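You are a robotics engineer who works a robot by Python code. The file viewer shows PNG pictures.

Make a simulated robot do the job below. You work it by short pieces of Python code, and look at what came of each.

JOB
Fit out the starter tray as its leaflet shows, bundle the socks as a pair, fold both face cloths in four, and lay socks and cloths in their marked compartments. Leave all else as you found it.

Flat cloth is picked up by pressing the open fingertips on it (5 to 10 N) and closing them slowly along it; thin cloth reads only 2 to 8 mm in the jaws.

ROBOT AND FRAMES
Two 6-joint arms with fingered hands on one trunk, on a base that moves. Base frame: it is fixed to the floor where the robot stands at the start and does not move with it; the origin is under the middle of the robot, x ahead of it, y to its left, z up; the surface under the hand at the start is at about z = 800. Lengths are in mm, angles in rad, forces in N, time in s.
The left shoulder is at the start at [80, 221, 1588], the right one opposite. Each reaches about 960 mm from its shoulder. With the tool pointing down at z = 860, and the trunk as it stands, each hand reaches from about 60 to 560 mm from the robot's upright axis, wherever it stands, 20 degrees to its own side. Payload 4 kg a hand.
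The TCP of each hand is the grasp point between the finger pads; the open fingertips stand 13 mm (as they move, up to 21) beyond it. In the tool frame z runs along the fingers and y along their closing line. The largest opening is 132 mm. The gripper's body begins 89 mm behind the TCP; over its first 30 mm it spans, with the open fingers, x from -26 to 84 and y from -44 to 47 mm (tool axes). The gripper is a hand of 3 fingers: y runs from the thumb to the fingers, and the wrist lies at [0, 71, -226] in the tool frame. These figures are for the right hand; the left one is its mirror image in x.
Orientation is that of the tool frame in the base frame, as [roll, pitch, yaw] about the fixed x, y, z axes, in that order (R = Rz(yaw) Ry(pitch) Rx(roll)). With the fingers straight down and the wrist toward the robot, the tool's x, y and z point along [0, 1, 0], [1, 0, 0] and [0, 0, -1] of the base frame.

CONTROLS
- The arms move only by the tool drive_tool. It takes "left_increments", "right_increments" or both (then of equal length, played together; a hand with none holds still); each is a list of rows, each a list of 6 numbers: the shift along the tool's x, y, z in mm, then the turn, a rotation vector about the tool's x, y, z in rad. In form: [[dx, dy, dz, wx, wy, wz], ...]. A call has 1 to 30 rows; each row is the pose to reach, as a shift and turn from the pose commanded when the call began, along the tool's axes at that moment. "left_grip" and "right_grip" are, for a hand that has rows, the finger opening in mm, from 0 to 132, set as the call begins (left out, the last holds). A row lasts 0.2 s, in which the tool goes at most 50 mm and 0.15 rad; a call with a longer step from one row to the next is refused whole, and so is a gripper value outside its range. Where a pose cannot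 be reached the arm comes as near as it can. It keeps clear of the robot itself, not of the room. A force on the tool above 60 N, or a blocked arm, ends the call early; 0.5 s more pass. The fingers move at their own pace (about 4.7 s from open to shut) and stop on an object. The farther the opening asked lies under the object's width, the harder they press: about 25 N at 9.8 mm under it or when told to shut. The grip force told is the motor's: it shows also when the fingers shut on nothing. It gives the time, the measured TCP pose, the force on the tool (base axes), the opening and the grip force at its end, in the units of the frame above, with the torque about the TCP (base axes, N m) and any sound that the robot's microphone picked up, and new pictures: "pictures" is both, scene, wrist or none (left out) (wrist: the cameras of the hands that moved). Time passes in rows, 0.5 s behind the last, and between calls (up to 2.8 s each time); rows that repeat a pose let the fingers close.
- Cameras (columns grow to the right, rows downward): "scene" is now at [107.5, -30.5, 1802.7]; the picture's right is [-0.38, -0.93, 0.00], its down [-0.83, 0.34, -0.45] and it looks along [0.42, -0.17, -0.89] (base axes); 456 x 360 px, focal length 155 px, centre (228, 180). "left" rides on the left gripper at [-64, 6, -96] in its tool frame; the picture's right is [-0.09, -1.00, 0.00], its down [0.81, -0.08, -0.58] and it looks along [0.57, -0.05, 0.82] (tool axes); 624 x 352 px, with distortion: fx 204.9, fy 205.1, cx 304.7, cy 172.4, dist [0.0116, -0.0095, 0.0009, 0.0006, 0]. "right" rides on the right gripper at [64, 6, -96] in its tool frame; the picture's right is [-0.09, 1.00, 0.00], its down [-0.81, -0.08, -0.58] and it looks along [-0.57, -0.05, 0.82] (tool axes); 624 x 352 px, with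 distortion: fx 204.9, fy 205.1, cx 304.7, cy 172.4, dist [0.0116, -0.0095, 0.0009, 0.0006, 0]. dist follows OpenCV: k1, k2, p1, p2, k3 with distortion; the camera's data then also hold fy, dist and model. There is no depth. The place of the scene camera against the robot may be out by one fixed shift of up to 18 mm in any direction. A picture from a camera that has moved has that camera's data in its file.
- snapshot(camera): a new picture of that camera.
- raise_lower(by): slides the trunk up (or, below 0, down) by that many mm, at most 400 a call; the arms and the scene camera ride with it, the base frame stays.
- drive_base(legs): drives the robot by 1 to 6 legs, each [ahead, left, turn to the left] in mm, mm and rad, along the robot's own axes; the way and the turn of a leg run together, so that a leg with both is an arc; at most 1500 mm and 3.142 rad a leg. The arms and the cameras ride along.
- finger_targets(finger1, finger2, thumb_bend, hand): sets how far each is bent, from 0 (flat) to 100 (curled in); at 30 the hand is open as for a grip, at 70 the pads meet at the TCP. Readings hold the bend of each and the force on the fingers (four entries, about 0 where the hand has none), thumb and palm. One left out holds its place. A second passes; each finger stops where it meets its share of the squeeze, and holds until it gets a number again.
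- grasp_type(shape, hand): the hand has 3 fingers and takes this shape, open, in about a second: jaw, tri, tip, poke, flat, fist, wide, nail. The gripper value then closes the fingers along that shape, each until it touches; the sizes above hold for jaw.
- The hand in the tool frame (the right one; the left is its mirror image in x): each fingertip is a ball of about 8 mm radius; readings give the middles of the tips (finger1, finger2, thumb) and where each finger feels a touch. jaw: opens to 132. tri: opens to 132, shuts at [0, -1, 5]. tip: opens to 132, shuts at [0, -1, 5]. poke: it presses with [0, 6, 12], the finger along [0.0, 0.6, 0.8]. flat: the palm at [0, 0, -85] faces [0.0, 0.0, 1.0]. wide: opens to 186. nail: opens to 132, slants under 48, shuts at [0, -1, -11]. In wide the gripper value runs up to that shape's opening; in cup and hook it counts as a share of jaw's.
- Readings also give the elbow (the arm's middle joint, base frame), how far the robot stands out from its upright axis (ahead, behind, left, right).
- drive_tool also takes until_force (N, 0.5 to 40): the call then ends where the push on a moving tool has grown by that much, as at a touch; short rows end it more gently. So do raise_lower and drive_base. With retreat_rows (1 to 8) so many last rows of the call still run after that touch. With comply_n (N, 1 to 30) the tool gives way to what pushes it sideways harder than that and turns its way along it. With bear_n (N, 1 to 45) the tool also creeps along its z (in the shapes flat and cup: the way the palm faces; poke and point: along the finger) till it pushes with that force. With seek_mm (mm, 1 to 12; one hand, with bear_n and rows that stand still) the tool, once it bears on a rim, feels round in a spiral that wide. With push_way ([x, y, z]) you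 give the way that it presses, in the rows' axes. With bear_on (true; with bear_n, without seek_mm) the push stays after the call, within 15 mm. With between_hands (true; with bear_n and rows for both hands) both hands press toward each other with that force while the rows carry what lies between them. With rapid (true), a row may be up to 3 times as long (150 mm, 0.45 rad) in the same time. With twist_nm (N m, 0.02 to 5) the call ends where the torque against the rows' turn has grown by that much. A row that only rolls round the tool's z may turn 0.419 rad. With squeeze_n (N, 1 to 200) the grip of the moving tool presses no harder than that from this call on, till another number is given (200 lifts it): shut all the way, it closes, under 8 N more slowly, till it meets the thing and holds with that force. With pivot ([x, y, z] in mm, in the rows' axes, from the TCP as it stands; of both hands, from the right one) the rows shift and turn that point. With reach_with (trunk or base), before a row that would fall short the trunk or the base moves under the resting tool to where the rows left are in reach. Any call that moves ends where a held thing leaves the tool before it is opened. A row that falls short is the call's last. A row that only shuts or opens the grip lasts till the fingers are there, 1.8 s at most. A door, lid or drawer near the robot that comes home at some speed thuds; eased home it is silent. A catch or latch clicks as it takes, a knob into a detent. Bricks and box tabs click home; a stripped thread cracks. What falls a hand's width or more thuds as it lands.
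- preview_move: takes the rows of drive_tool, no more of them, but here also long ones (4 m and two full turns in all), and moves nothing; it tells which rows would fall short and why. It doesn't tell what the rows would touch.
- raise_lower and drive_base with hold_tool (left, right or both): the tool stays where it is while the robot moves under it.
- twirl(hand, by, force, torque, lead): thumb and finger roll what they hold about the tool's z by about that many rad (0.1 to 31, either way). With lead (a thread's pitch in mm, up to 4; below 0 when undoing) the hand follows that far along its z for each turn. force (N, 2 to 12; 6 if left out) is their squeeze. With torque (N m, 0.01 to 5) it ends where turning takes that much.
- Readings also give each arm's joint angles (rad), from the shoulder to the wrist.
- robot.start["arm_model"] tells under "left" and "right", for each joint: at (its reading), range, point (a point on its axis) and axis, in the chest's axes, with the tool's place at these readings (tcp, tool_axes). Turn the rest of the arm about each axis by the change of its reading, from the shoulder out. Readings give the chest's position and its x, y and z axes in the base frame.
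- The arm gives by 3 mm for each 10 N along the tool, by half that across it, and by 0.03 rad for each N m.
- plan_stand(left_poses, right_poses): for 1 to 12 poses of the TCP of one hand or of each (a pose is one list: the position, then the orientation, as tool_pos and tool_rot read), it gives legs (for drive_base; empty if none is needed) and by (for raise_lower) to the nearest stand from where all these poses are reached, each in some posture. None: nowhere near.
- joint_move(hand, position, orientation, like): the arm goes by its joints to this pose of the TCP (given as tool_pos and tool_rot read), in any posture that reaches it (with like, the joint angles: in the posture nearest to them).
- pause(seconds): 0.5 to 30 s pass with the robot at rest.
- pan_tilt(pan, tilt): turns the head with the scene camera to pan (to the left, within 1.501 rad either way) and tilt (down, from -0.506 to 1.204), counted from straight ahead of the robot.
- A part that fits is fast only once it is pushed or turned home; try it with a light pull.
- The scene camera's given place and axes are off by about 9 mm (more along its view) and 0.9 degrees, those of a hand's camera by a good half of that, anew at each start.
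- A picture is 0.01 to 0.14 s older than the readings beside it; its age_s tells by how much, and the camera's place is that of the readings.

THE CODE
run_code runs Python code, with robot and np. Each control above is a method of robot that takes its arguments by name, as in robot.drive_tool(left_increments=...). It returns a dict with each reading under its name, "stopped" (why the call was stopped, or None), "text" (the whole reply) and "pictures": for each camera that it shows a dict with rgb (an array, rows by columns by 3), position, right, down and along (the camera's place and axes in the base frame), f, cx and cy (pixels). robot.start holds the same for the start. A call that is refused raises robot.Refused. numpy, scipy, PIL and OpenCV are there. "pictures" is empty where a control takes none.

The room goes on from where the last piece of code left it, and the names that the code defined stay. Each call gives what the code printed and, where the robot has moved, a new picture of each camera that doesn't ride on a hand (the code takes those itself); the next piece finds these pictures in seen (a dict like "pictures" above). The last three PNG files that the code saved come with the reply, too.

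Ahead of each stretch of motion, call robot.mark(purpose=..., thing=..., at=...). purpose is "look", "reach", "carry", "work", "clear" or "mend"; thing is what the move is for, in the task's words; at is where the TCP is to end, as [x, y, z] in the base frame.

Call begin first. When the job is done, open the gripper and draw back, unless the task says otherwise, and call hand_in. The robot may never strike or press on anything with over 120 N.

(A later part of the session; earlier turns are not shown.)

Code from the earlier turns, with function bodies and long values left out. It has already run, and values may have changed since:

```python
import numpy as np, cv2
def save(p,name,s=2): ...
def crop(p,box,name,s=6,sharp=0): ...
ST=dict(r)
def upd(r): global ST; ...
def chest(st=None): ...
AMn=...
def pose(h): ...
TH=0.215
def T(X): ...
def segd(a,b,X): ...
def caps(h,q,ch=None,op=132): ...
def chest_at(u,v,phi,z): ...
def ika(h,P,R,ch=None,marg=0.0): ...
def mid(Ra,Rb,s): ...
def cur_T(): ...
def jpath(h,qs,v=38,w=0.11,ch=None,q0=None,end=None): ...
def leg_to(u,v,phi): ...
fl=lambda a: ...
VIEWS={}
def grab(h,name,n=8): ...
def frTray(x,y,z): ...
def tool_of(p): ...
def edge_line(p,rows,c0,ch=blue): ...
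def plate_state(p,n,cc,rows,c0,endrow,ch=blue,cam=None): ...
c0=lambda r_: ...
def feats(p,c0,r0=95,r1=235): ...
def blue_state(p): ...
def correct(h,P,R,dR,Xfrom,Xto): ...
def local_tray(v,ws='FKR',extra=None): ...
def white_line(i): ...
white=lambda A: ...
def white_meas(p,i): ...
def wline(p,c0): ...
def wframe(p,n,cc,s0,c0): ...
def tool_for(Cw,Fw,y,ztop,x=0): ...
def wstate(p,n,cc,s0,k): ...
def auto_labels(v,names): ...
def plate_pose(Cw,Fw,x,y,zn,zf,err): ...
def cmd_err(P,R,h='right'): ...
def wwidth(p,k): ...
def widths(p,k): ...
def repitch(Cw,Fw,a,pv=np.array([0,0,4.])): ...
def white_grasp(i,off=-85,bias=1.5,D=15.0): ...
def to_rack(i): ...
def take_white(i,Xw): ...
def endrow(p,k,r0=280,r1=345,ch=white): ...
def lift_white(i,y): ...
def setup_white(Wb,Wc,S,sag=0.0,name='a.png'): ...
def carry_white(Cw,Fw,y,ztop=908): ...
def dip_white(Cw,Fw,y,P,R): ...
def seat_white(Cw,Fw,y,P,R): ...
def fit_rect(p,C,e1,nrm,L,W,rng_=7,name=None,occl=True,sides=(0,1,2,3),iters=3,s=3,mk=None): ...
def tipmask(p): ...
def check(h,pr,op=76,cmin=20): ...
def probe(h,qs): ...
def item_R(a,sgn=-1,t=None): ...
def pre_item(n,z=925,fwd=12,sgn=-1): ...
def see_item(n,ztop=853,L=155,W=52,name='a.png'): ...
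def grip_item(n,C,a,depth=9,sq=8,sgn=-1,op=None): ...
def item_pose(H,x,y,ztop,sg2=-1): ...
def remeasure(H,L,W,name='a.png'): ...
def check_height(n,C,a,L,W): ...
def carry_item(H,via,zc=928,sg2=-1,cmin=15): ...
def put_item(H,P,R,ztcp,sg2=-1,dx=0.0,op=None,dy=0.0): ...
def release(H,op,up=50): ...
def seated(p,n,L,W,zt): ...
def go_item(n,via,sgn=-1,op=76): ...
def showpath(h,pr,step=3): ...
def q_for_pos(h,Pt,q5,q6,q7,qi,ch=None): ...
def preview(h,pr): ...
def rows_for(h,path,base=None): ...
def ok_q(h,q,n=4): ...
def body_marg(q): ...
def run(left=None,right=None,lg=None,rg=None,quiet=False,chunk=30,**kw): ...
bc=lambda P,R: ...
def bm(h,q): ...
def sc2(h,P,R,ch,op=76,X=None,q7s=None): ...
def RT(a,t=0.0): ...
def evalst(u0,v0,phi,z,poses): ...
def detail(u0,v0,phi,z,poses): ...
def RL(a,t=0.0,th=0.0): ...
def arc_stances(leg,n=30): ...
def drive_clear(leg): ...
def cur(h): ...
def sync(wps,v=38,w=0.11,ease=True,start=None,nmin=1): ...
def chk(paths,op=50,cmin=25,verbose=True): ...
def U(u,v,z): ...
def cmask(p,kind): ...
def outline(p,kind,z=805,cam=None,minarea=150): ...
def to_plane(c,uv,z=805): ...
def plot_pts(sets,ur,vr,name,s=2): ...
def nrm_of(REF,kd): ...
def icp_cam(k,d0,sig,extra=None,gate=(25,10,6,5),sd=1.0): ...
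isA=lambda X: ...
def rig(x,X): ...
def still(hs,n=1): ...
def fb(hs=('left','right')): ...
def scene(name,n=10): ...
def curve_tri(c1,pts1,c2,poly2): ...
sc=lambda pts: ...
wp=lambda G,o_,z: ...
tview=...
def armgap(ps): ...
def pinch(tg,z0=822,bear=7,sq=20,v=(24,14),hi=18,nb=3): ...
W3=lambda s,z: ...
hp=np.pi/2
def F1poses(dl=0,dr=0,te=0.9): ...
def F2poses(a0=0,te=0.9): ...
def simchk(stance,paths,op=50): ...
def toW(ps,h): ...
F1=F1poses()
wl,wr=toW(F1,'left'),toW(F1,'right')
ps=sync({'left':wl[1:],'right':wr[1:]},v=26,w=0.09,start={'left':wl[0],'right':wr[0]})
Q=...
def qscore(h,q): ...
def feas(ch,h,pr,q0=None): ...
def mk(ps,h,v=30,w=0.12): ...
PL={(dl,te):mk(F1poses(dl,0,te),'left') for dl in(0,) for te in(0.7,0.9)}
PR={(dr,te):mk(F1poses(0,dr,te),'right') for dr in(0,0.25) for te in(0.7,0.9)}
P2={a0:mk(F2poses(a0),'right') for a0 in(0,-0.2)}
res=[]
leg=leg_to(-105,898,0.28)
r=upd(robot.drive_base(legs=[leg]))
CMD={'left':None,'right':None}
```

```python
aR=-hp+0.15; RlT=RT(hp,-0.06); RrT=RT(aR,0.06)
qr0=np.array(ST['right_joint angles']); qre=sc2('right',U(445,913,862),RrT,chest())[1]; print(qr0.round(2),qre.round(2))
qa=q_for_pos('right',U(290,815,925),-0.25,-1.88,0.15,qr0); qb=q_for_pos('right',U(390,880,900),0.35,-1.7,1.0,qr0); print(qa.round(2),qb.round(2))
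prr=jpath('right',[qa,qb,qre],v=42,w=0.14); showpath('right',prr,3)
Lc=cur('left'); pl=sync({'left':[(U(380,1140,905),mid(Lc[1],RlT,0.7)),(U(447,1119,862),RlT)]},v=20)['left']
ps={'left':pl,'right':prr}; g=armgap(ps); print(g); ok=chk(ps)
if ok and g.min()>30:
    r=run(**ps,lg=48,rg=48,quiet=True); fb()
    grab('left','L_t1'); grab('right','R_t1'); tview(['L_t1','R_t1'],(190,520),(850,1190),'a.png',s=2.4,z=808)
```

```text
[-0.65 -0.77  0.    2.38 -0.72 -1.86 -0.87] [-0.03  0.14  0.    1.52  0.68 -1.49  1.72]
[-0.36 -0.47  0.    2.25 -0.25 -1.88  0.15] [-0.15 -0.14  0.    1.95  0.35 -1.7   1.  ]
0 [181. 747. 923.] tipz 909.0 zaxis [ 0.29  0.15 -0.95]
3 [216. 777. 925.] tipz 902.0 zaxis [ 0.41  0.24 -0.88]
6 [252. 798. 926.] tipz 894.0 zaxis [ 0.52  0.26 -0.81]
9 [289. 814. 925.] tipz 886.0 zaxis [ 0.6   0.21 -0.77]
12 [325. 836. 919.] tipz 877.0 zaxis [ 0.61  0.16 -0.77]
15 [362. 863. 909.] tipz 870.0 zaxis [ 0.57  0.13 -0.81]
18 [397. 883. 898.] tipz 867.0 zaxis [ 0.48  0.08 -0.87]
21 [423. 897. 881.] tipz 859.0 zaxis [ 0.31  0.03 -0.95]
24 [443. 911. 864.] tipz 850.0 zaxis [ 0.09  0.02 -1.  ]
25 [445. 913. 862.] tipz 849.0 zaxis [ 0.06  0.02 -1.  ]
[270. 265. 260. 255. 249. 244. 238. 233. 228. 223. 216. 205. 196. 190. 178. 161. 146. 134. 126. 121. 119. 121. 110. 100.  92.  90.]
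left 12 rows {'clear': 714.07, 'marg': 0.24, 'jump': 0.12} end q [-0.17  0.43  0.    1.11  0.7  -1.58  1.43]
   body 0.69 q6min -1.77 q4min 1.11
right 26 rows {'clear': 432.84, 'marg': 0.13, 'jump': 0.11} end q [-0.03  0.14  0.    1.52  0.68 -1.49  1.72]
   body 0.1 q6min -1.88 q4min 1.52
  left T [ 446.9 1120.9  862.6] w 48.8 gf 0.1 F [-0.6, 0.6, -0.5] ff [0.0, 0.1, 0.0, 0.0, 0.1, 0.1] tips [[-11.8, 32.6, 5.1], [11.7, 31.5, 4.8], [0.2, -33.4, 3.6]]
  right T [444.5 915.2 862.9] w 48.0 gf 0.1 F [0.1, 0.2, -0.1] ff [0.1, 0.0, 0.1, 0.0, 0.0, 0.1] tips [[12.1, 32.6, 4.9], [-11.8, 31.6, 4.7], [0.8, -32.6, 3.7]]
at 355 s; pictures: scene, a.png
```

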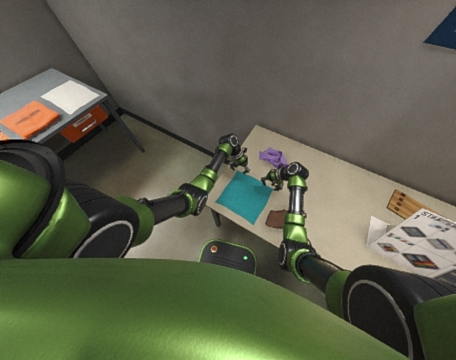

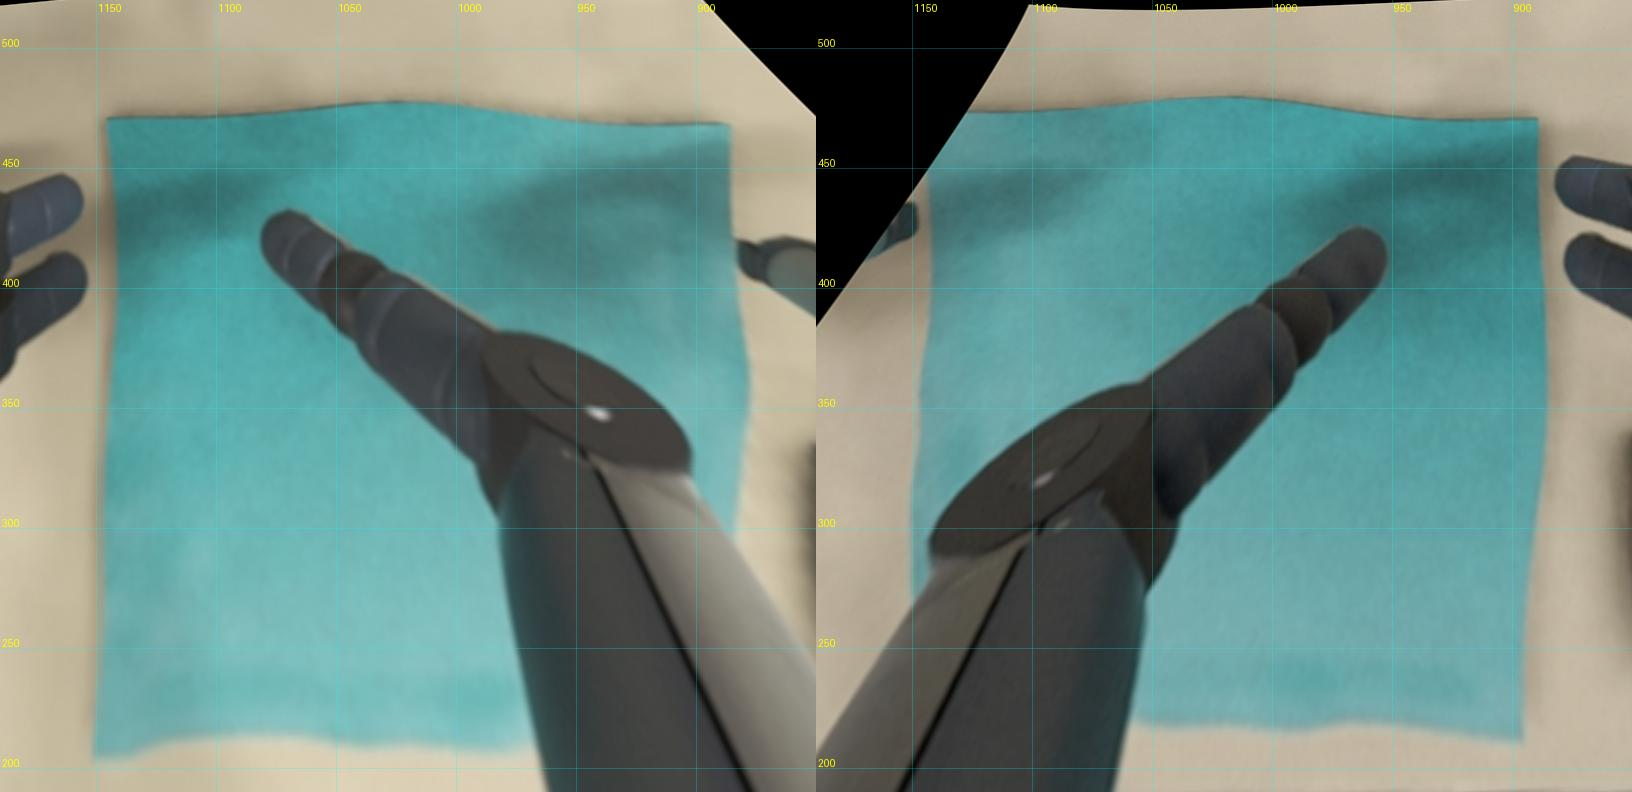

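```python
def resync():
    for h in('left','right'): CMD[h]=pose(h)
resync()
def press(tg,z0=819,bear=7,v=(24,14),hi=18,nb=3,**kw):
    ps=sync({h:[(U(*g,z0+hi),R_),(U(*g,z0),R_)] for h,(g,R_) in tg.items()},v=list(v)); assert chk(ps,op=50,verbose=False)
    r=run(**ps,quiet=True,**kw); assert r['stopped'] is None, r['text']
    hs=tuple(tg); r=run(**still(hs,nb),bear_n=bear,quiet=True); fb(hs)
    for h in hs: grab(h,'press_'+h,4)
def shut(mv,n=10,ns=3,bear=7,sq=20):
    """mv: hand -> table shift while closing"""
    ps={}
    for h,d in mv.items():
        P,R_=cur(h); D=U(*d,0)-U(0,0,0); ps[h]=[(P+D*k/n,R_) for k in range(1,n+1)]+[(P+D,R_)]*ns
    r=run(**ps,**{h[0]+'g':0 for h in mv},bear_n=bear,squeeze_n=sq,quiet=True); fb(tuple(mv)); print('t',r['time'],r['stopped'])
    for h in mv: grab(h,'pinch_'+h,6); P,R_=pose(h); CMD[h]=(P+R_[:,2]*0.3*ST[h+'_force'][2],R_)
press({'left':((448,1118),RT(hp,0)),'right':((444,914),RT(aR,0))},z0=820)
shut({'left':(0,-26),'right':(0,26)})
save(VIEWS['pinch_left'],'a.png'); save(VIEWS['pinch_right'],'b.png'); crop(scene('S_x'),(190,130,330,240),'c.png',8)
```

```text
left T [ 447.9 1117.3  815.6] w 48.8 gf 0.0 F [-2.6, 0.0, 9.6] ff [0.0, 0.1, 0.0, 0.0, 0.0, 0.0] tips [[-11.8, 32.6, 5.1], [11.7, 31.5, 4.8], [0.2, -33.4, 3.6]]
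  right T [443.6 914.5 814.8] w 48.0 gf 0.1 F [-0.1, -0.7, 6.2] ff [0.0, 0.0, 0.1, 0.0, 0.1, 0.1] tips [[12.5, 33.4, 4.9], [-11.8, 31.6, 4.7], [0.0, -32.0, 3.9]]
  left T [ 447.9 1091.1  816.3] w 0.0 gf 19.6 F [-2.5, 0.3, 6.3] ff [0.0, 0.0, 0.0, 0.1, 0.0, 0.1] tips [[-11.8, 7.0, 7.0], [10.9, 6.6, 6.3], [-0.2, -9.3, 2.3]]
  right T [443.8 940.2 815.4] w 0.0 gf 20.2 F [-1.3, -1.2, 4.5] ff [0.0, 1.3, 0.0, 0.1, 0.0, 0.0] tips [[12.5, 6.3, 5.6], [-12.0, 6.3, 7.2], [-0.1, -8.5, 3.8]]
t 361.0 None
at 361 s; pictures: scene, a.png, b.png, c.png
```

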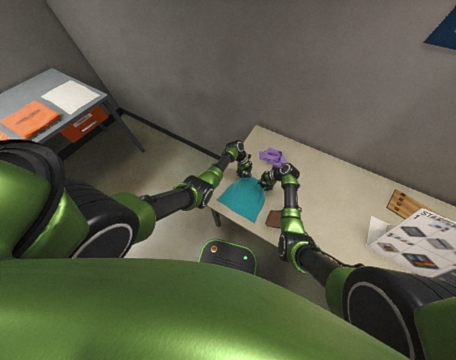

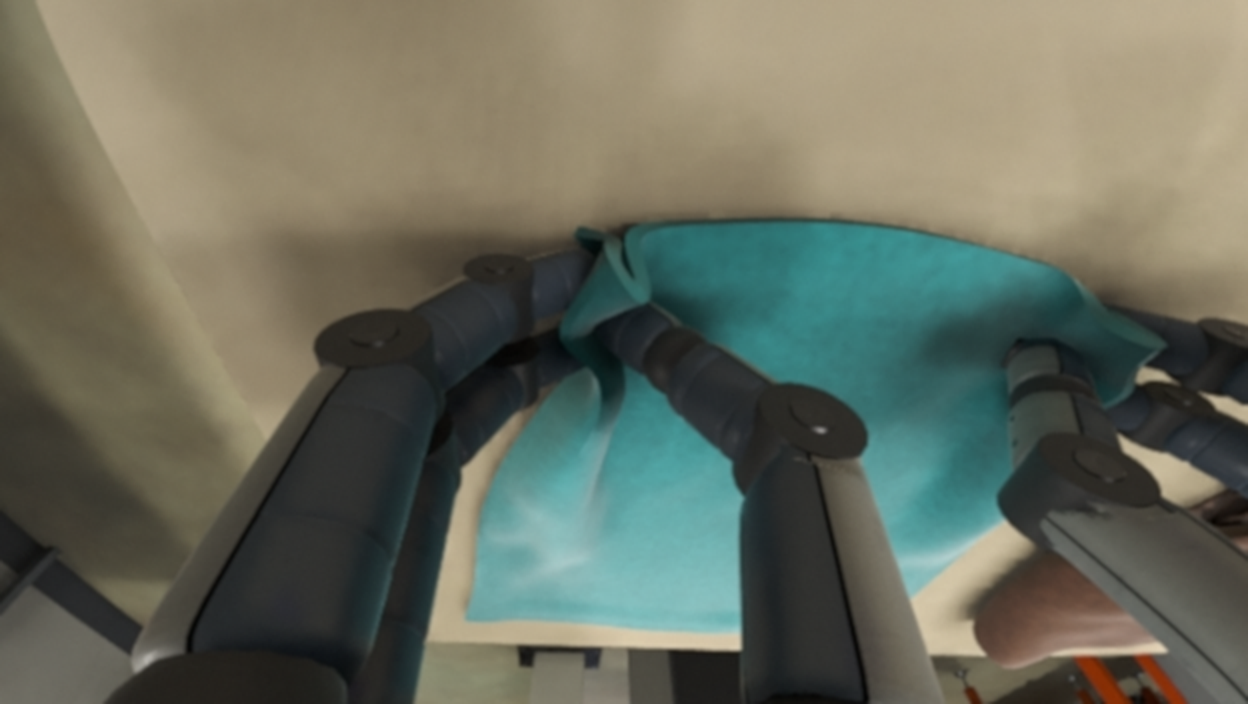

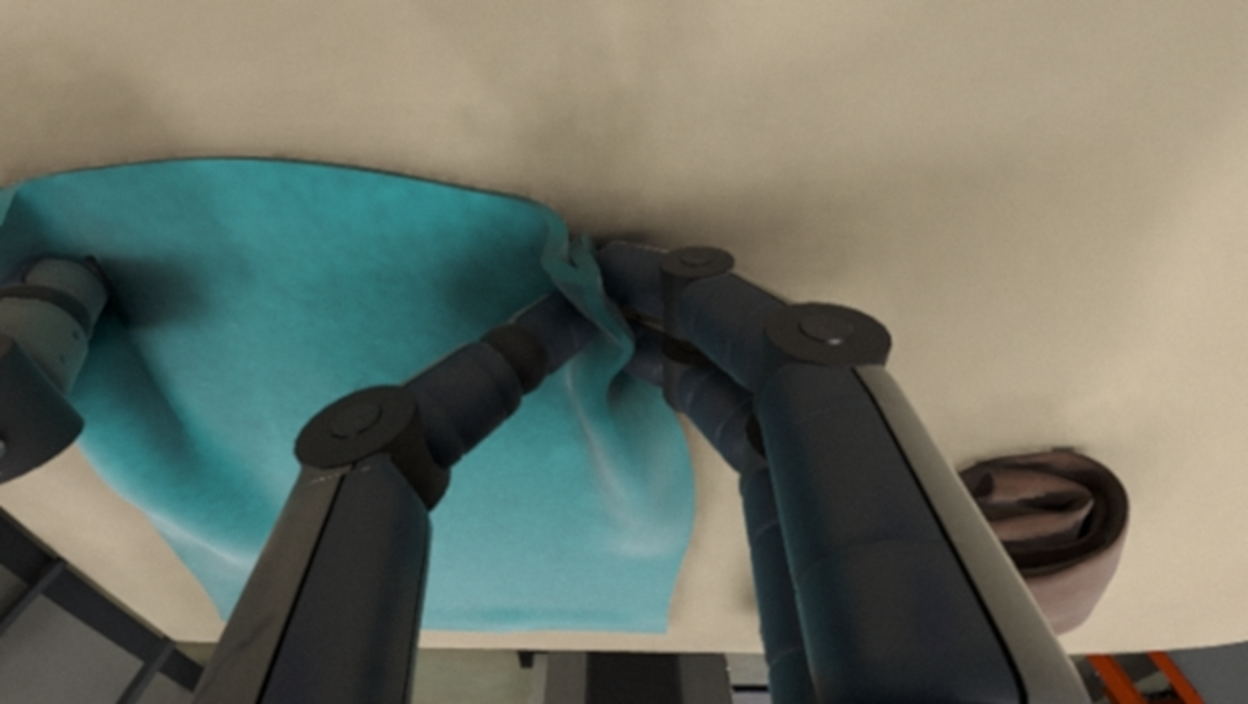

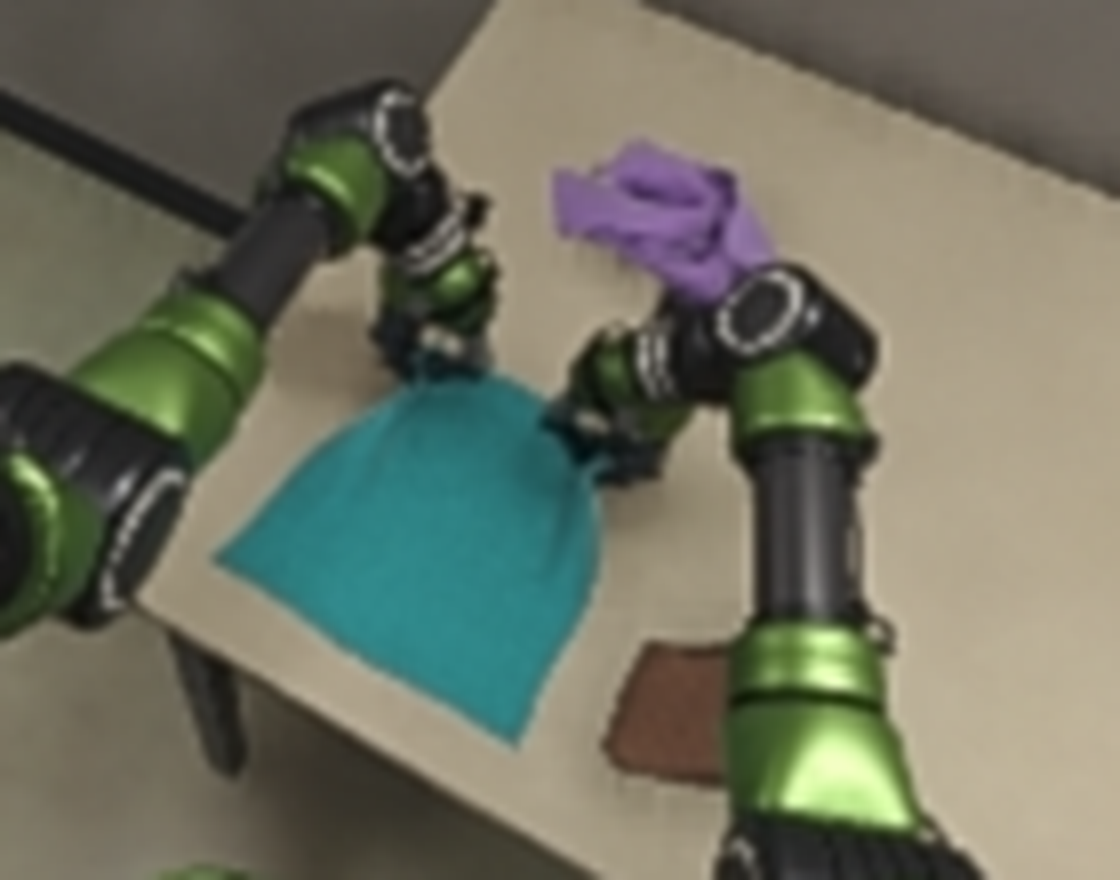

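```python
robot.mark(purpose='work',thing='teal face cloth: first fold',at=fl(U(258,940,834)))
def FW(u,z,tl,vl=1097,vr=939,du=-3): return (U(u,vl,z),RT(hp,-tl*1.1)),(U(u+du,vr,z),RT(aR,tl))
W_=[FW(446,836,0.03,1093,939),FW(415,874,0.16,1095,938),FW(350,908,0.42,1098,940),FW(300,880,0.62,1100,942),FW(275,846,0.72,1100,942)]
ps=sync({'left':[w_[0] for w_ in W_],'right':[w_[1] for w_ in W_]},v=[12,22,24,22,18],w=0.08); g=armgap(ps); print(g)
if chk(ps,op=10) and g.min()>15: r=run(**ps,quiet=True); fb()
grab('left','L_x'); grab('right','R_x'); scene('S_x'); tview(['S_x','L_x','R_x'],(180,420),(850,1190),'a.png',s=1.8,z=812); save(VIEWS['L_x'],'b.png'); save(VIEWS['R_x'],'c.png')
```

```text
[36. 37. 39. 41. 42. 43. 44. 45. 46. 46. 47. 47. 48. 48.]
left 14 rows {'clear': 686.56, 'marg': 0.46, 'jump': 0.2} end q [-0.11 -0.42  0.    1.82  1.01 -1.04  0.71]
   body 0.41 q6min -1.54 q4min 0.87
right 14 rows {'clear': 463.07, 'marg': 0.51, 'jump': 0.17} end q [-0.64 -0.52  0.    1.91  0.25 -0.45  1.9 ]
   body 0.33 q6min -1.42 q4min 1.32
  left T [ 274.2 1100.2  845.6] w 0.0 gf 20.2 F [-0.7, -0.3, -0.4] ff [0.0, 0.1, 0.0, 0.0, 0.0, 0.0] tips [[-11.8, 7.0, 7.0], [11.6, 4.6, 6.3], [-0.5, -9.0, 3.5]]
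  right T [272.1 941.6 844.7] w 0.0 gf 20.2 F [1.6, 0.0, 0.6] ff [0.0, 0.0, 0.0, 0.1, 0.1, 0.0] tips [[12.5, 6.3, 5.6], [-12.4, 6.1, 5.9], [-0.1, -8.5, 3.8]]
at 365 s; pictures: scene, a.png, b.png, c.png
```

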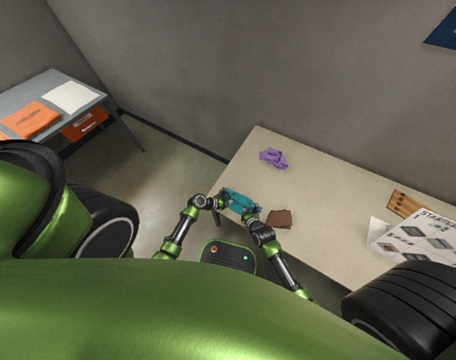

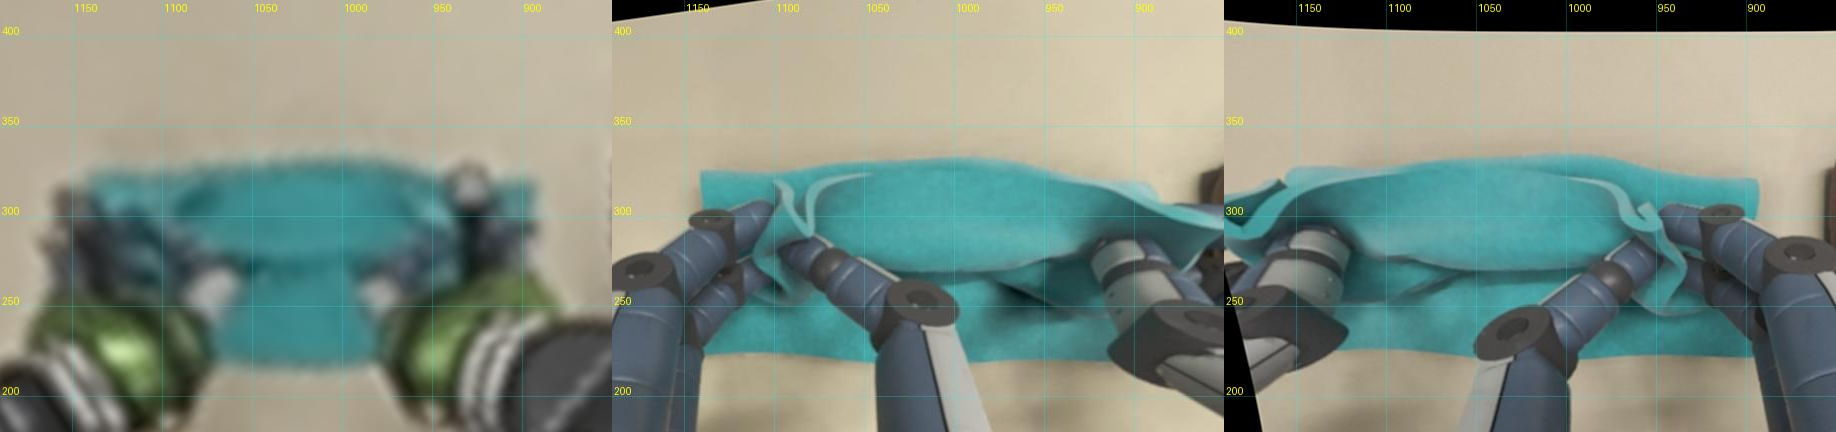

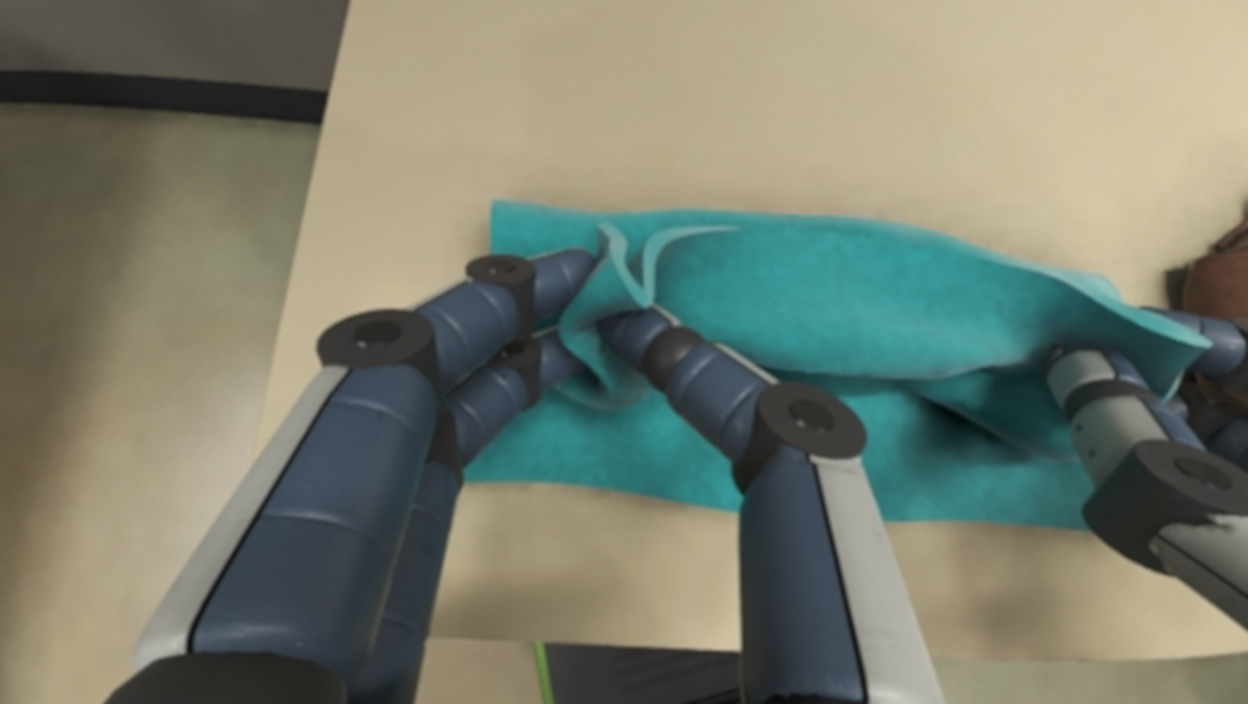

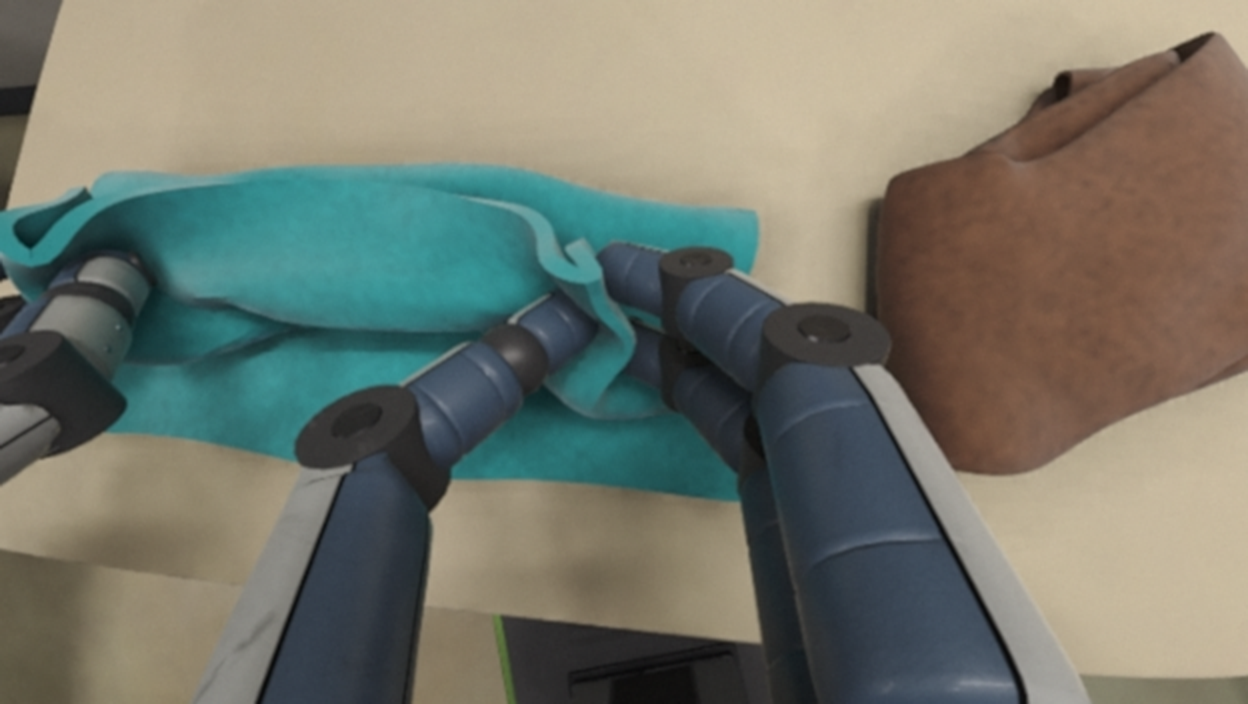

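```python
resync(); ch=chest()
def FW2(u,z,tl,tr,al=hp,ar=aR,vl=1100,vr=942): return (U(u,vl,z),RT(al,-tl)),(U(u-2,vr,z),RT(ar,tr))
for te in (1.0,1.15,1.3):
  for h,als in (('left',(hp-0.2,hp,hp+0.2)),('right',(aR-0.15,aR,aR+0.15,aR+0.3))):
    o=[]
    for a_ in als:
        W_=[FW2(300,880,0.85,0.8,(a_+hp)/2,(a_+aR)/2),FW2(335,903,te-0.1,te-0.1,a_,a_),FW2(300,872,te,te,a_,a_),FW2(272,840,te,te,a_,a_),FW2(235,850,te,te,a_,a_)]
        pr=sync({h:[w_[h=='right'] for w_ in W_]},v=14,w=0.05)[h]
        q=np.array(ST[h+'_joint angles']); qs=[]
        for P,R_ in pr:
            so=ika(h,P,R_,ch,-0.05)
            if not so: qs=None; break
            q=min(so,key=lambda a:np.abs(a-q).max()); qs.append(q)
        if qs is None: o.append('x'); continue
        qs=np.array(qs); o.append('a%.2f jump%.2f bm%.2f |q6|%.2f q7[%.1f,%.1f]'%(a_,np.abs(np.diff(qs,axis=0)).max(),min(bm(h,q) for q in qs),np.abs(qs[:,5]).min(),qs[:,6].min(),qs[:,6].max()))
    print(te,h,o)
```

```text
1.0 left ['a1.37 jump0.09 bm0.20 |q6|1.06 q7[0.2,0.7]', 'a1.57 jump0.10 bm0.27 |q6|0.92 q7[0.3,0.8]', 'a1.77 jump0.13 bm0.26 |q6|0.53 q7[0.4,1.0]']
1.0 right ['a-1.57 jump2.97 bm0.33 |q6|0.36 q7[-0.0,2.9]', 'a-1.42 jump2.81 bm0.28 |q6|0.15 q7[-0.1,2.7]', 'a-1.27 jump1.53 bm0.23 |q6|0.06 q7[0.7,3.0]', 'a-1.12 jump0.19 bm0.21 |q6|0.28 q7[0.4,1.8]']
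1.15 left ['a1.37 jump0.10 bm0.08 |q6|1.06 q7[-0.1,0.7]', 'a1.57 jump0.12 bm0.27 |q6|0.89 q7[-0.0,0.7]', 'a1.77 jump0.18 bm0.26 |q6|0.48 q7[-0.1,0.8]']
1.15 right ['a-1.57 jump2.85 bm0.33 |q6|0.30 q7[0.0,2.9]', 'a-1.42 jump1.98 bm0.30 |q6|0.09 q7[0.3,2.2]', 'a-1.27 jump2.71 bm0.25 |q6|0.15 q7[-0.8,1.9]', 'a-1.12 jump0.19 bm0.22 |q6|0.23 q7[-0.5,1.8]']
1.3 left ['a1.37 jump0.10 bm-0.01 |q6|1.06 q7[-0.3,0.7]', 'a1.57 jump0.12 bm0.28 |q6|0.87 q7[-0.3,0.7]', 'a1.77 jump0.20 bm0.29 |q6|0.48 q7[-0.6,0.8]']
1.3 right ['a-1.57 jump2.91 bm0.33 |q6|0.27 q7[-0.0,2.9]', 'a-1.42 jump1.09 bm0.33 |q6|0.01 q7[0.7,2.1]', 'a-1.27 jump2.95 bm0.28 |q6|0.26 q7[-1.1,1.9]', 'a-1.12 jump3.00 bm0.25 |q6|0.38 q7[-1.1,1.9]']
at 365 s; pictures: none, as the robot has not moved
```

```python
robot.mark(purpose='mend',thing='teal face cloth: first fold lay too near',at=fl(U(272,942,840)))
W_=[FW2(296,876,0.85,0.76,hp,-1.25),FW2(338,904,1.02,1.0,hp-0.05,-1.1)]
ps=sync({'left':[w_[0] for w_ in W_],'right':[w_[1] for w_ in W_]},v=16,w=0.05); g=armgap(ps); print(g)
if chk(ps,op=10) and g.min()>15: r=run(**ps,quiet=True); fb()
grab('left','L_x'); grab('right','R_x'); scene('S_x'); tview(['S_x','L_x','R_x'],(180,420),(850,1190),'a.png',s=1.8,z=810); save(VIEWS['L_x'],'b.png'); save(VIEWS['R_x'],'c.png')
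```

```text
[49. 52. 54. 56. 58. 60. 61. 61. 62. 62. 62.]
left 11 rows {'clear': 721.42, 'marg': 0.7, 'jump': 0.04} end q [-0.1  -0.33  0.    1.81  1.14 -1.03  0.52]
   body 0.42 q6min -1.04 q4min 1.81
right 11 rows {'clear': 480.51, 'marg': 0.59, 'jump': 0.18} end q [-0.17 -0.49  0.    1.92  1.11 -0.82  0.62]
   body 0.32 q6min -0.82 q4min 1.92
  left T [ 338.5 1100.4  903.8] w 0.0 gf 19.7 F [-1.8, 0.7, -0.6] ff [0.1, 0.0, 0.0, 0.0, 0.1, 0.0] tips [[-11.8, 7.0, 7.0], [11.6, 4.6, 6.3], [-0.5, -9.0, 3.5]]
  right T [336.8 941.5 904. ] w 0.0 gf 19.9 F [1.6, -1.5, 0.8] ff [0.1, 0.0, 0.0, 0.1, 0.0, 0.0] tips [[12.5, 6.3, 5.6], [-12.4, 6.1, 5.9], [-0.1, -8.5, 3.8]]
at 368 s; pictures: scene, a.png, b.png, c.png
```

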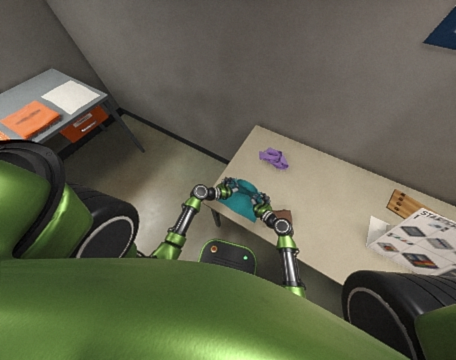

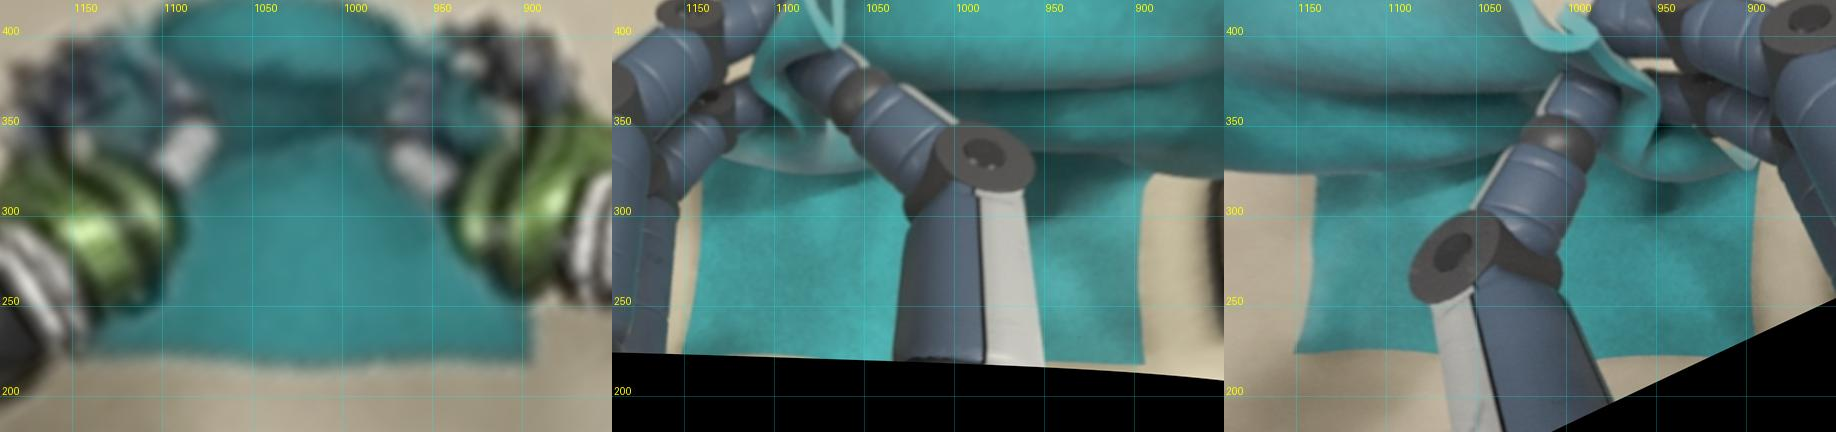

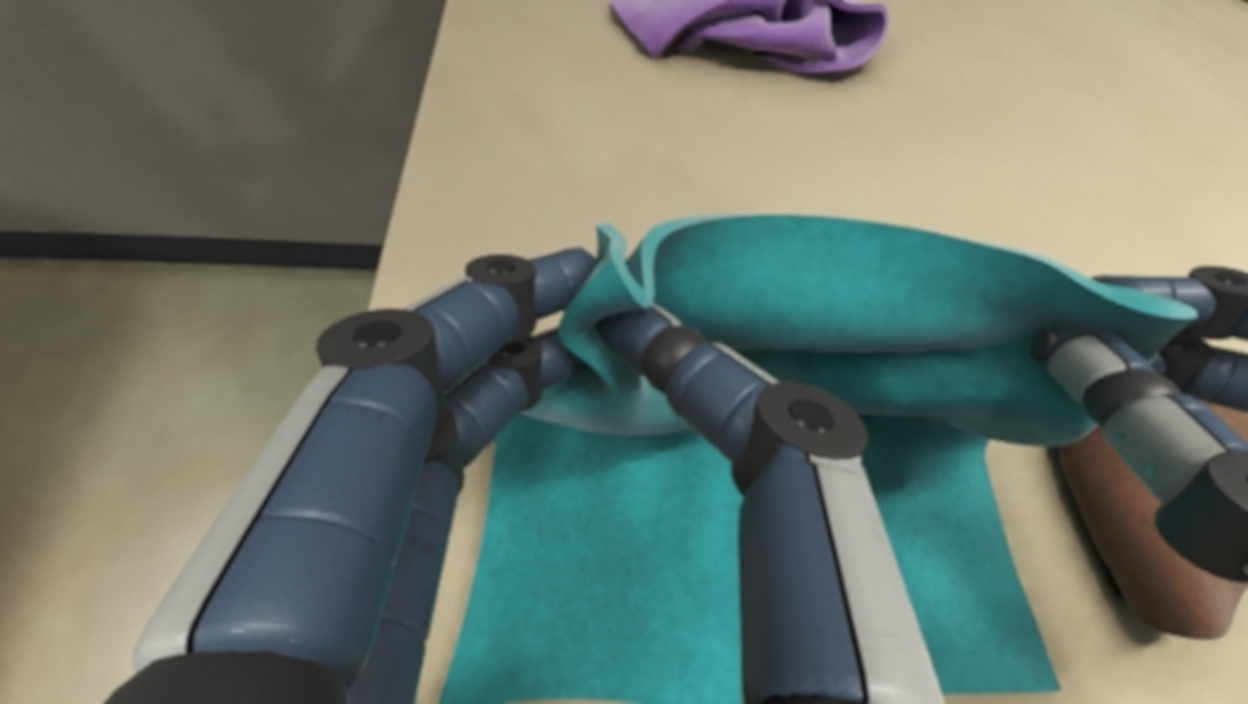

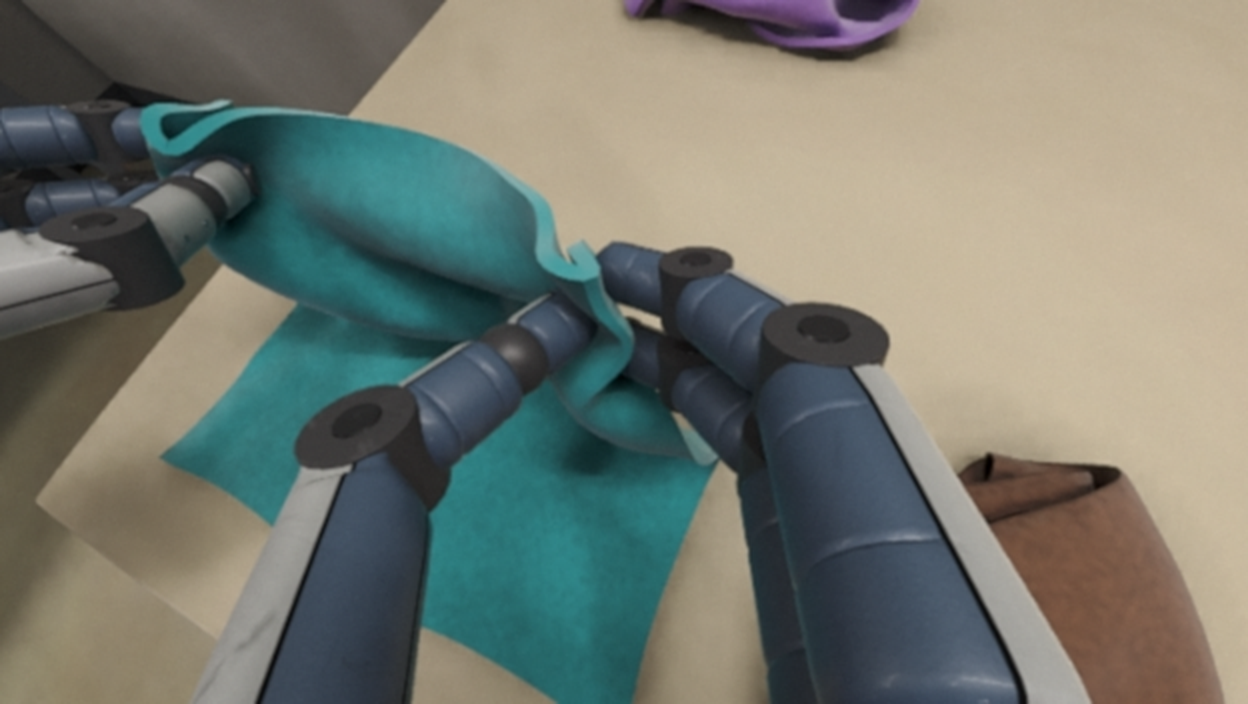

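```python
W_=[FW2(322,872,1.1,1.08,hp-0.05,-1.08),FW2(296,843,1.18,1.14,hp-0.05,-1.06)]
ps=sync({'left':[w_[0] for w_ in W_],'right':[w_[1] for w_ in W_]},v=15,w=0.04); g=armgap(ps); print(g)
if chk(ps,op=10) and g.min()>15: r=run(**ps,quiet=True); fb()
grab('left','L_x'); grab('right','R_x'); scene('S_x'); tview(['S_x','L_x','R_x'],(180,420),(850,1190),'a.png',s=1.8,z=812); save(VIEWS['L_x'],'b.png'); save(VIEWS['R_x'],'c.png')
```

```text
[62. 63. 63. 63. 63. 63.]
left 6 rows {'clear': 721.01, 'marg': 0.76, 'jump': 0.11} end q [-0.04 -0.39  0.    1.56  1.47 -0.97 -0.03]
   body 0.44 q6min -1.01 q4min 1.56
right 6 rows {'clear': 469.93, 'marg': 0.63, 'jump': 0.13} end q [-0.24 -0.52  0.    1.66  1.58 -0.68 -0.  ]
   body 0.32 q6min -0.79 q4min 1.66
  left T [ 296.6 1100.4  843.6] w 0.0 gf 20.1 F [-1.0, 1.2, -0.6] ff [0.1, 0.0, 0.0, 0.1, 0.0, 0.0] tips [[-11.8, 7.0, 7.0], [11.6, 4.6, 6.3], [-0.5, -9.0, 3.5]]
  right T [294.4 941.8 843.4] w 0.0 gf 19.6 F [2.3, -2.5, 0.9] ff [0.1, 0.1, 0.1, 0.0, 0.1, 0.0] tips [[12.5, 6.3, 5.6], [-12.4, 6.1, 5.9], [-0.1, -8.5, 3.8]]
at 370 s; pictures: scene, a.png, b.png, c.png
```

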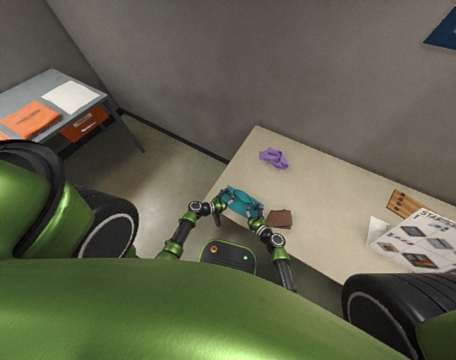

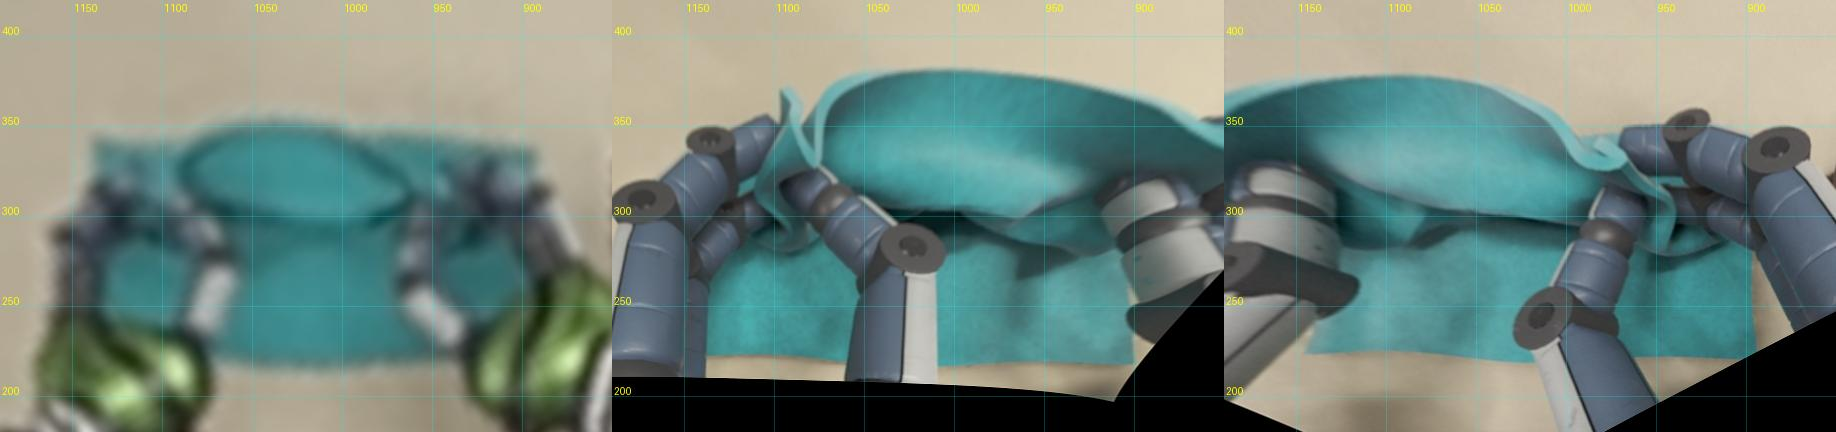

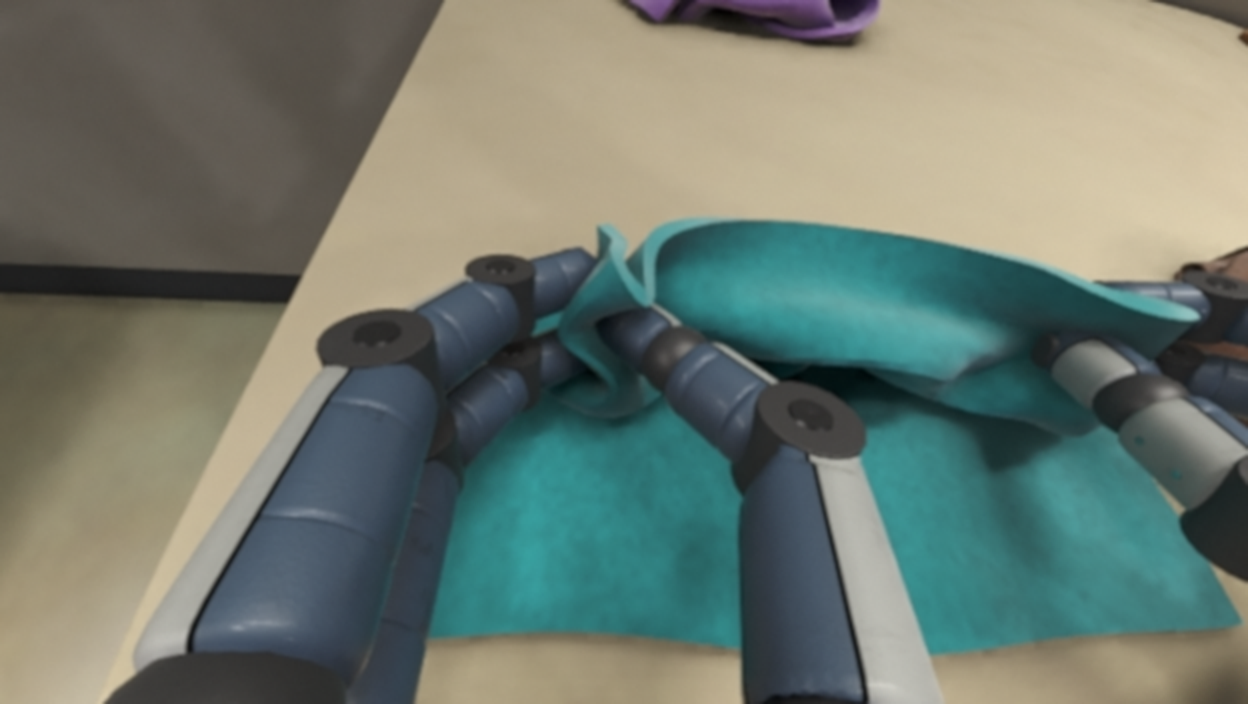

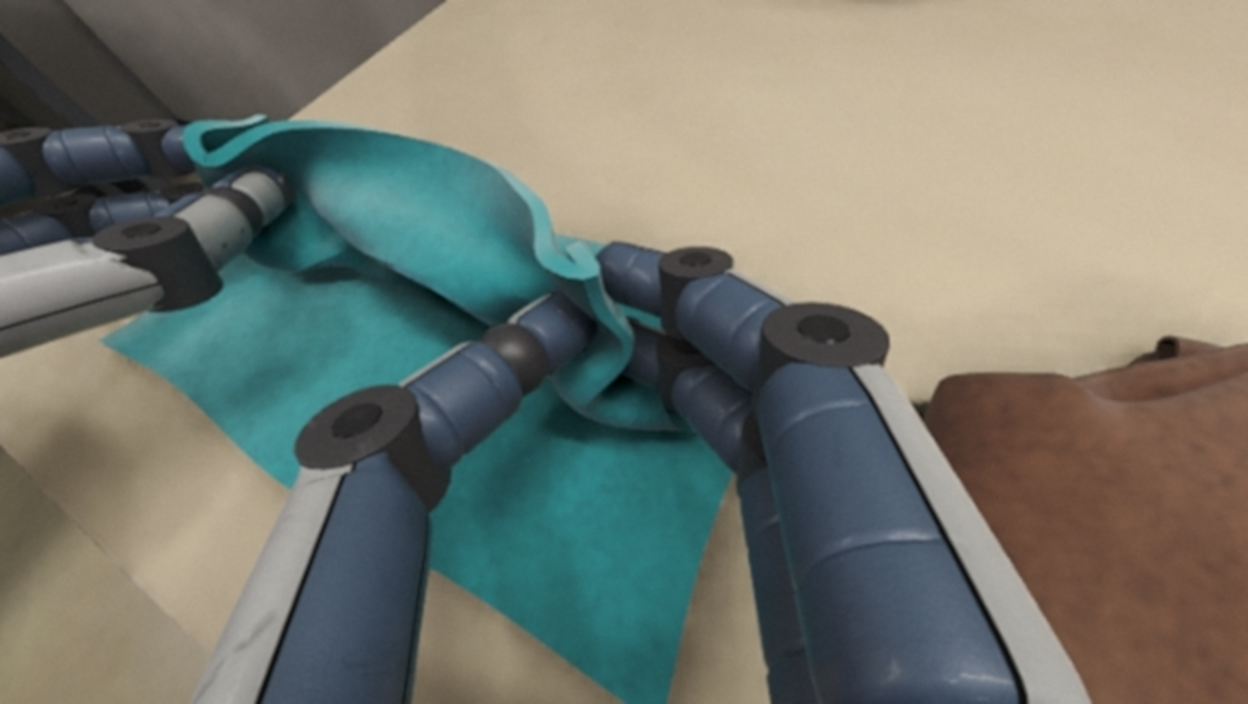

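```python
for te,ar,al in ((1.45,-1.0,hp-0.1),(1.42,-0.95,hp-0.15),(1.35,-1.0,hp-0.1),(1.3,-1.05,hp-0.05)):
    W_=[FW2(280,840,(te+1.18)/2,(te+1.14)/2,(al+hp-0.05)/2,(ar-1.06)/2),FW2(264,836,te,te,al,ar)]
    ps=sync({'left':[w_[0] for w_ in W_],'right':[w_[1] for w_ in W_]},v=10,w=0.05); print(te,ar); ok=chk(ps,op=10)
    if ok:
        Wb=FW2(215,845,te,te,al,ar); print(chk({'left':ps['left']+[Wb[0]],'right':ps['right']+[Wb[1]]},verbose=False)); break
```

```text
1.45 -1.0
left 8 rows {'clear': 724.95, 'marg': 0.76, 'jump': 0.08} end q [ 0.11 -0.36  0.    1.31  1.72 -1.21 -0.56]
   body 0.41 q6min -1.21 q4min 1.31
right 8 rows {'clear': 461.65, 'marg': 0.63, 'jump': 0.12} end q [-0.28 -0.49  0.    1.37  2.13 -0.87 -0.77]
   body 0.32 q6min -0.87 q4min 1.37
left hand would fall short: row 9 (row 9: the arm would meet the robot's body; short by 8.0 mm and 0.0 rad; the last pose is in reach with the trunk moved by 50.0 mm; with reach_with the robot looks for a place from which the rows are in reach)
left fingertips at the last pose, as now bent (base frame): [[-18.0, 1129.0, 856.0], [-21.0, 1126.0, 832.0], [-20.0, 1112.0, 844.0]]
right fingertips at the last pose, as now bent (base frame): [[17.0, 967.0, 856.0], [15.0, 965.0, 833.0], [4.0, 976.0, 845.0]]
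False
at 370 s; pictures: scene
```

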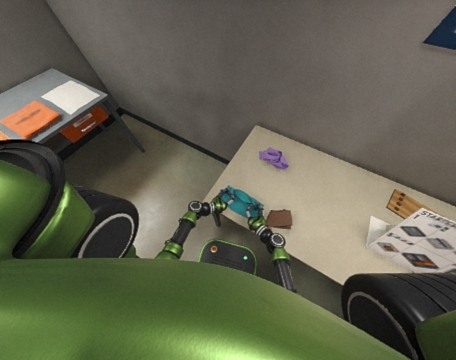

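```python
r=run(**ps,quiet=True); fb()
grab('left','L_x'); grab('right','R_x'); scene('S_x'); tview(['S_x'],(180,420),(850,1190),'a.png',s=3,z=812); save(VIEWS['L_x'],'b.png'); save(VIEWS['R_x'],'c.png')
```

```text
left T [ 264.4 1100.1  836.7] w 0.0 gf 20.0 F [-0.8, 2.1, -0.8] ff [0.0, 0.0, 0.0, 0.0, 0.1, 0.0] tips [[-11.8, 7.0, 7.0], [11.6, 4.6, 6.3], [-0.5, -9.0, 3.5]]
  right T [262.7 941.8 836.3] w 0.0 gf 20.1 F [2.9, -3.4, 1.7] ff [0.0, 0.0, 0.0, 0.0, 0.1, 0.1] tips [[12.5, 6.3, 5.6], [-12.4, 6.1, 5.9], [-0.1, -8.5, 3.8]]
at 372 s; pictures: scene, a.png, b.png, c.png
```

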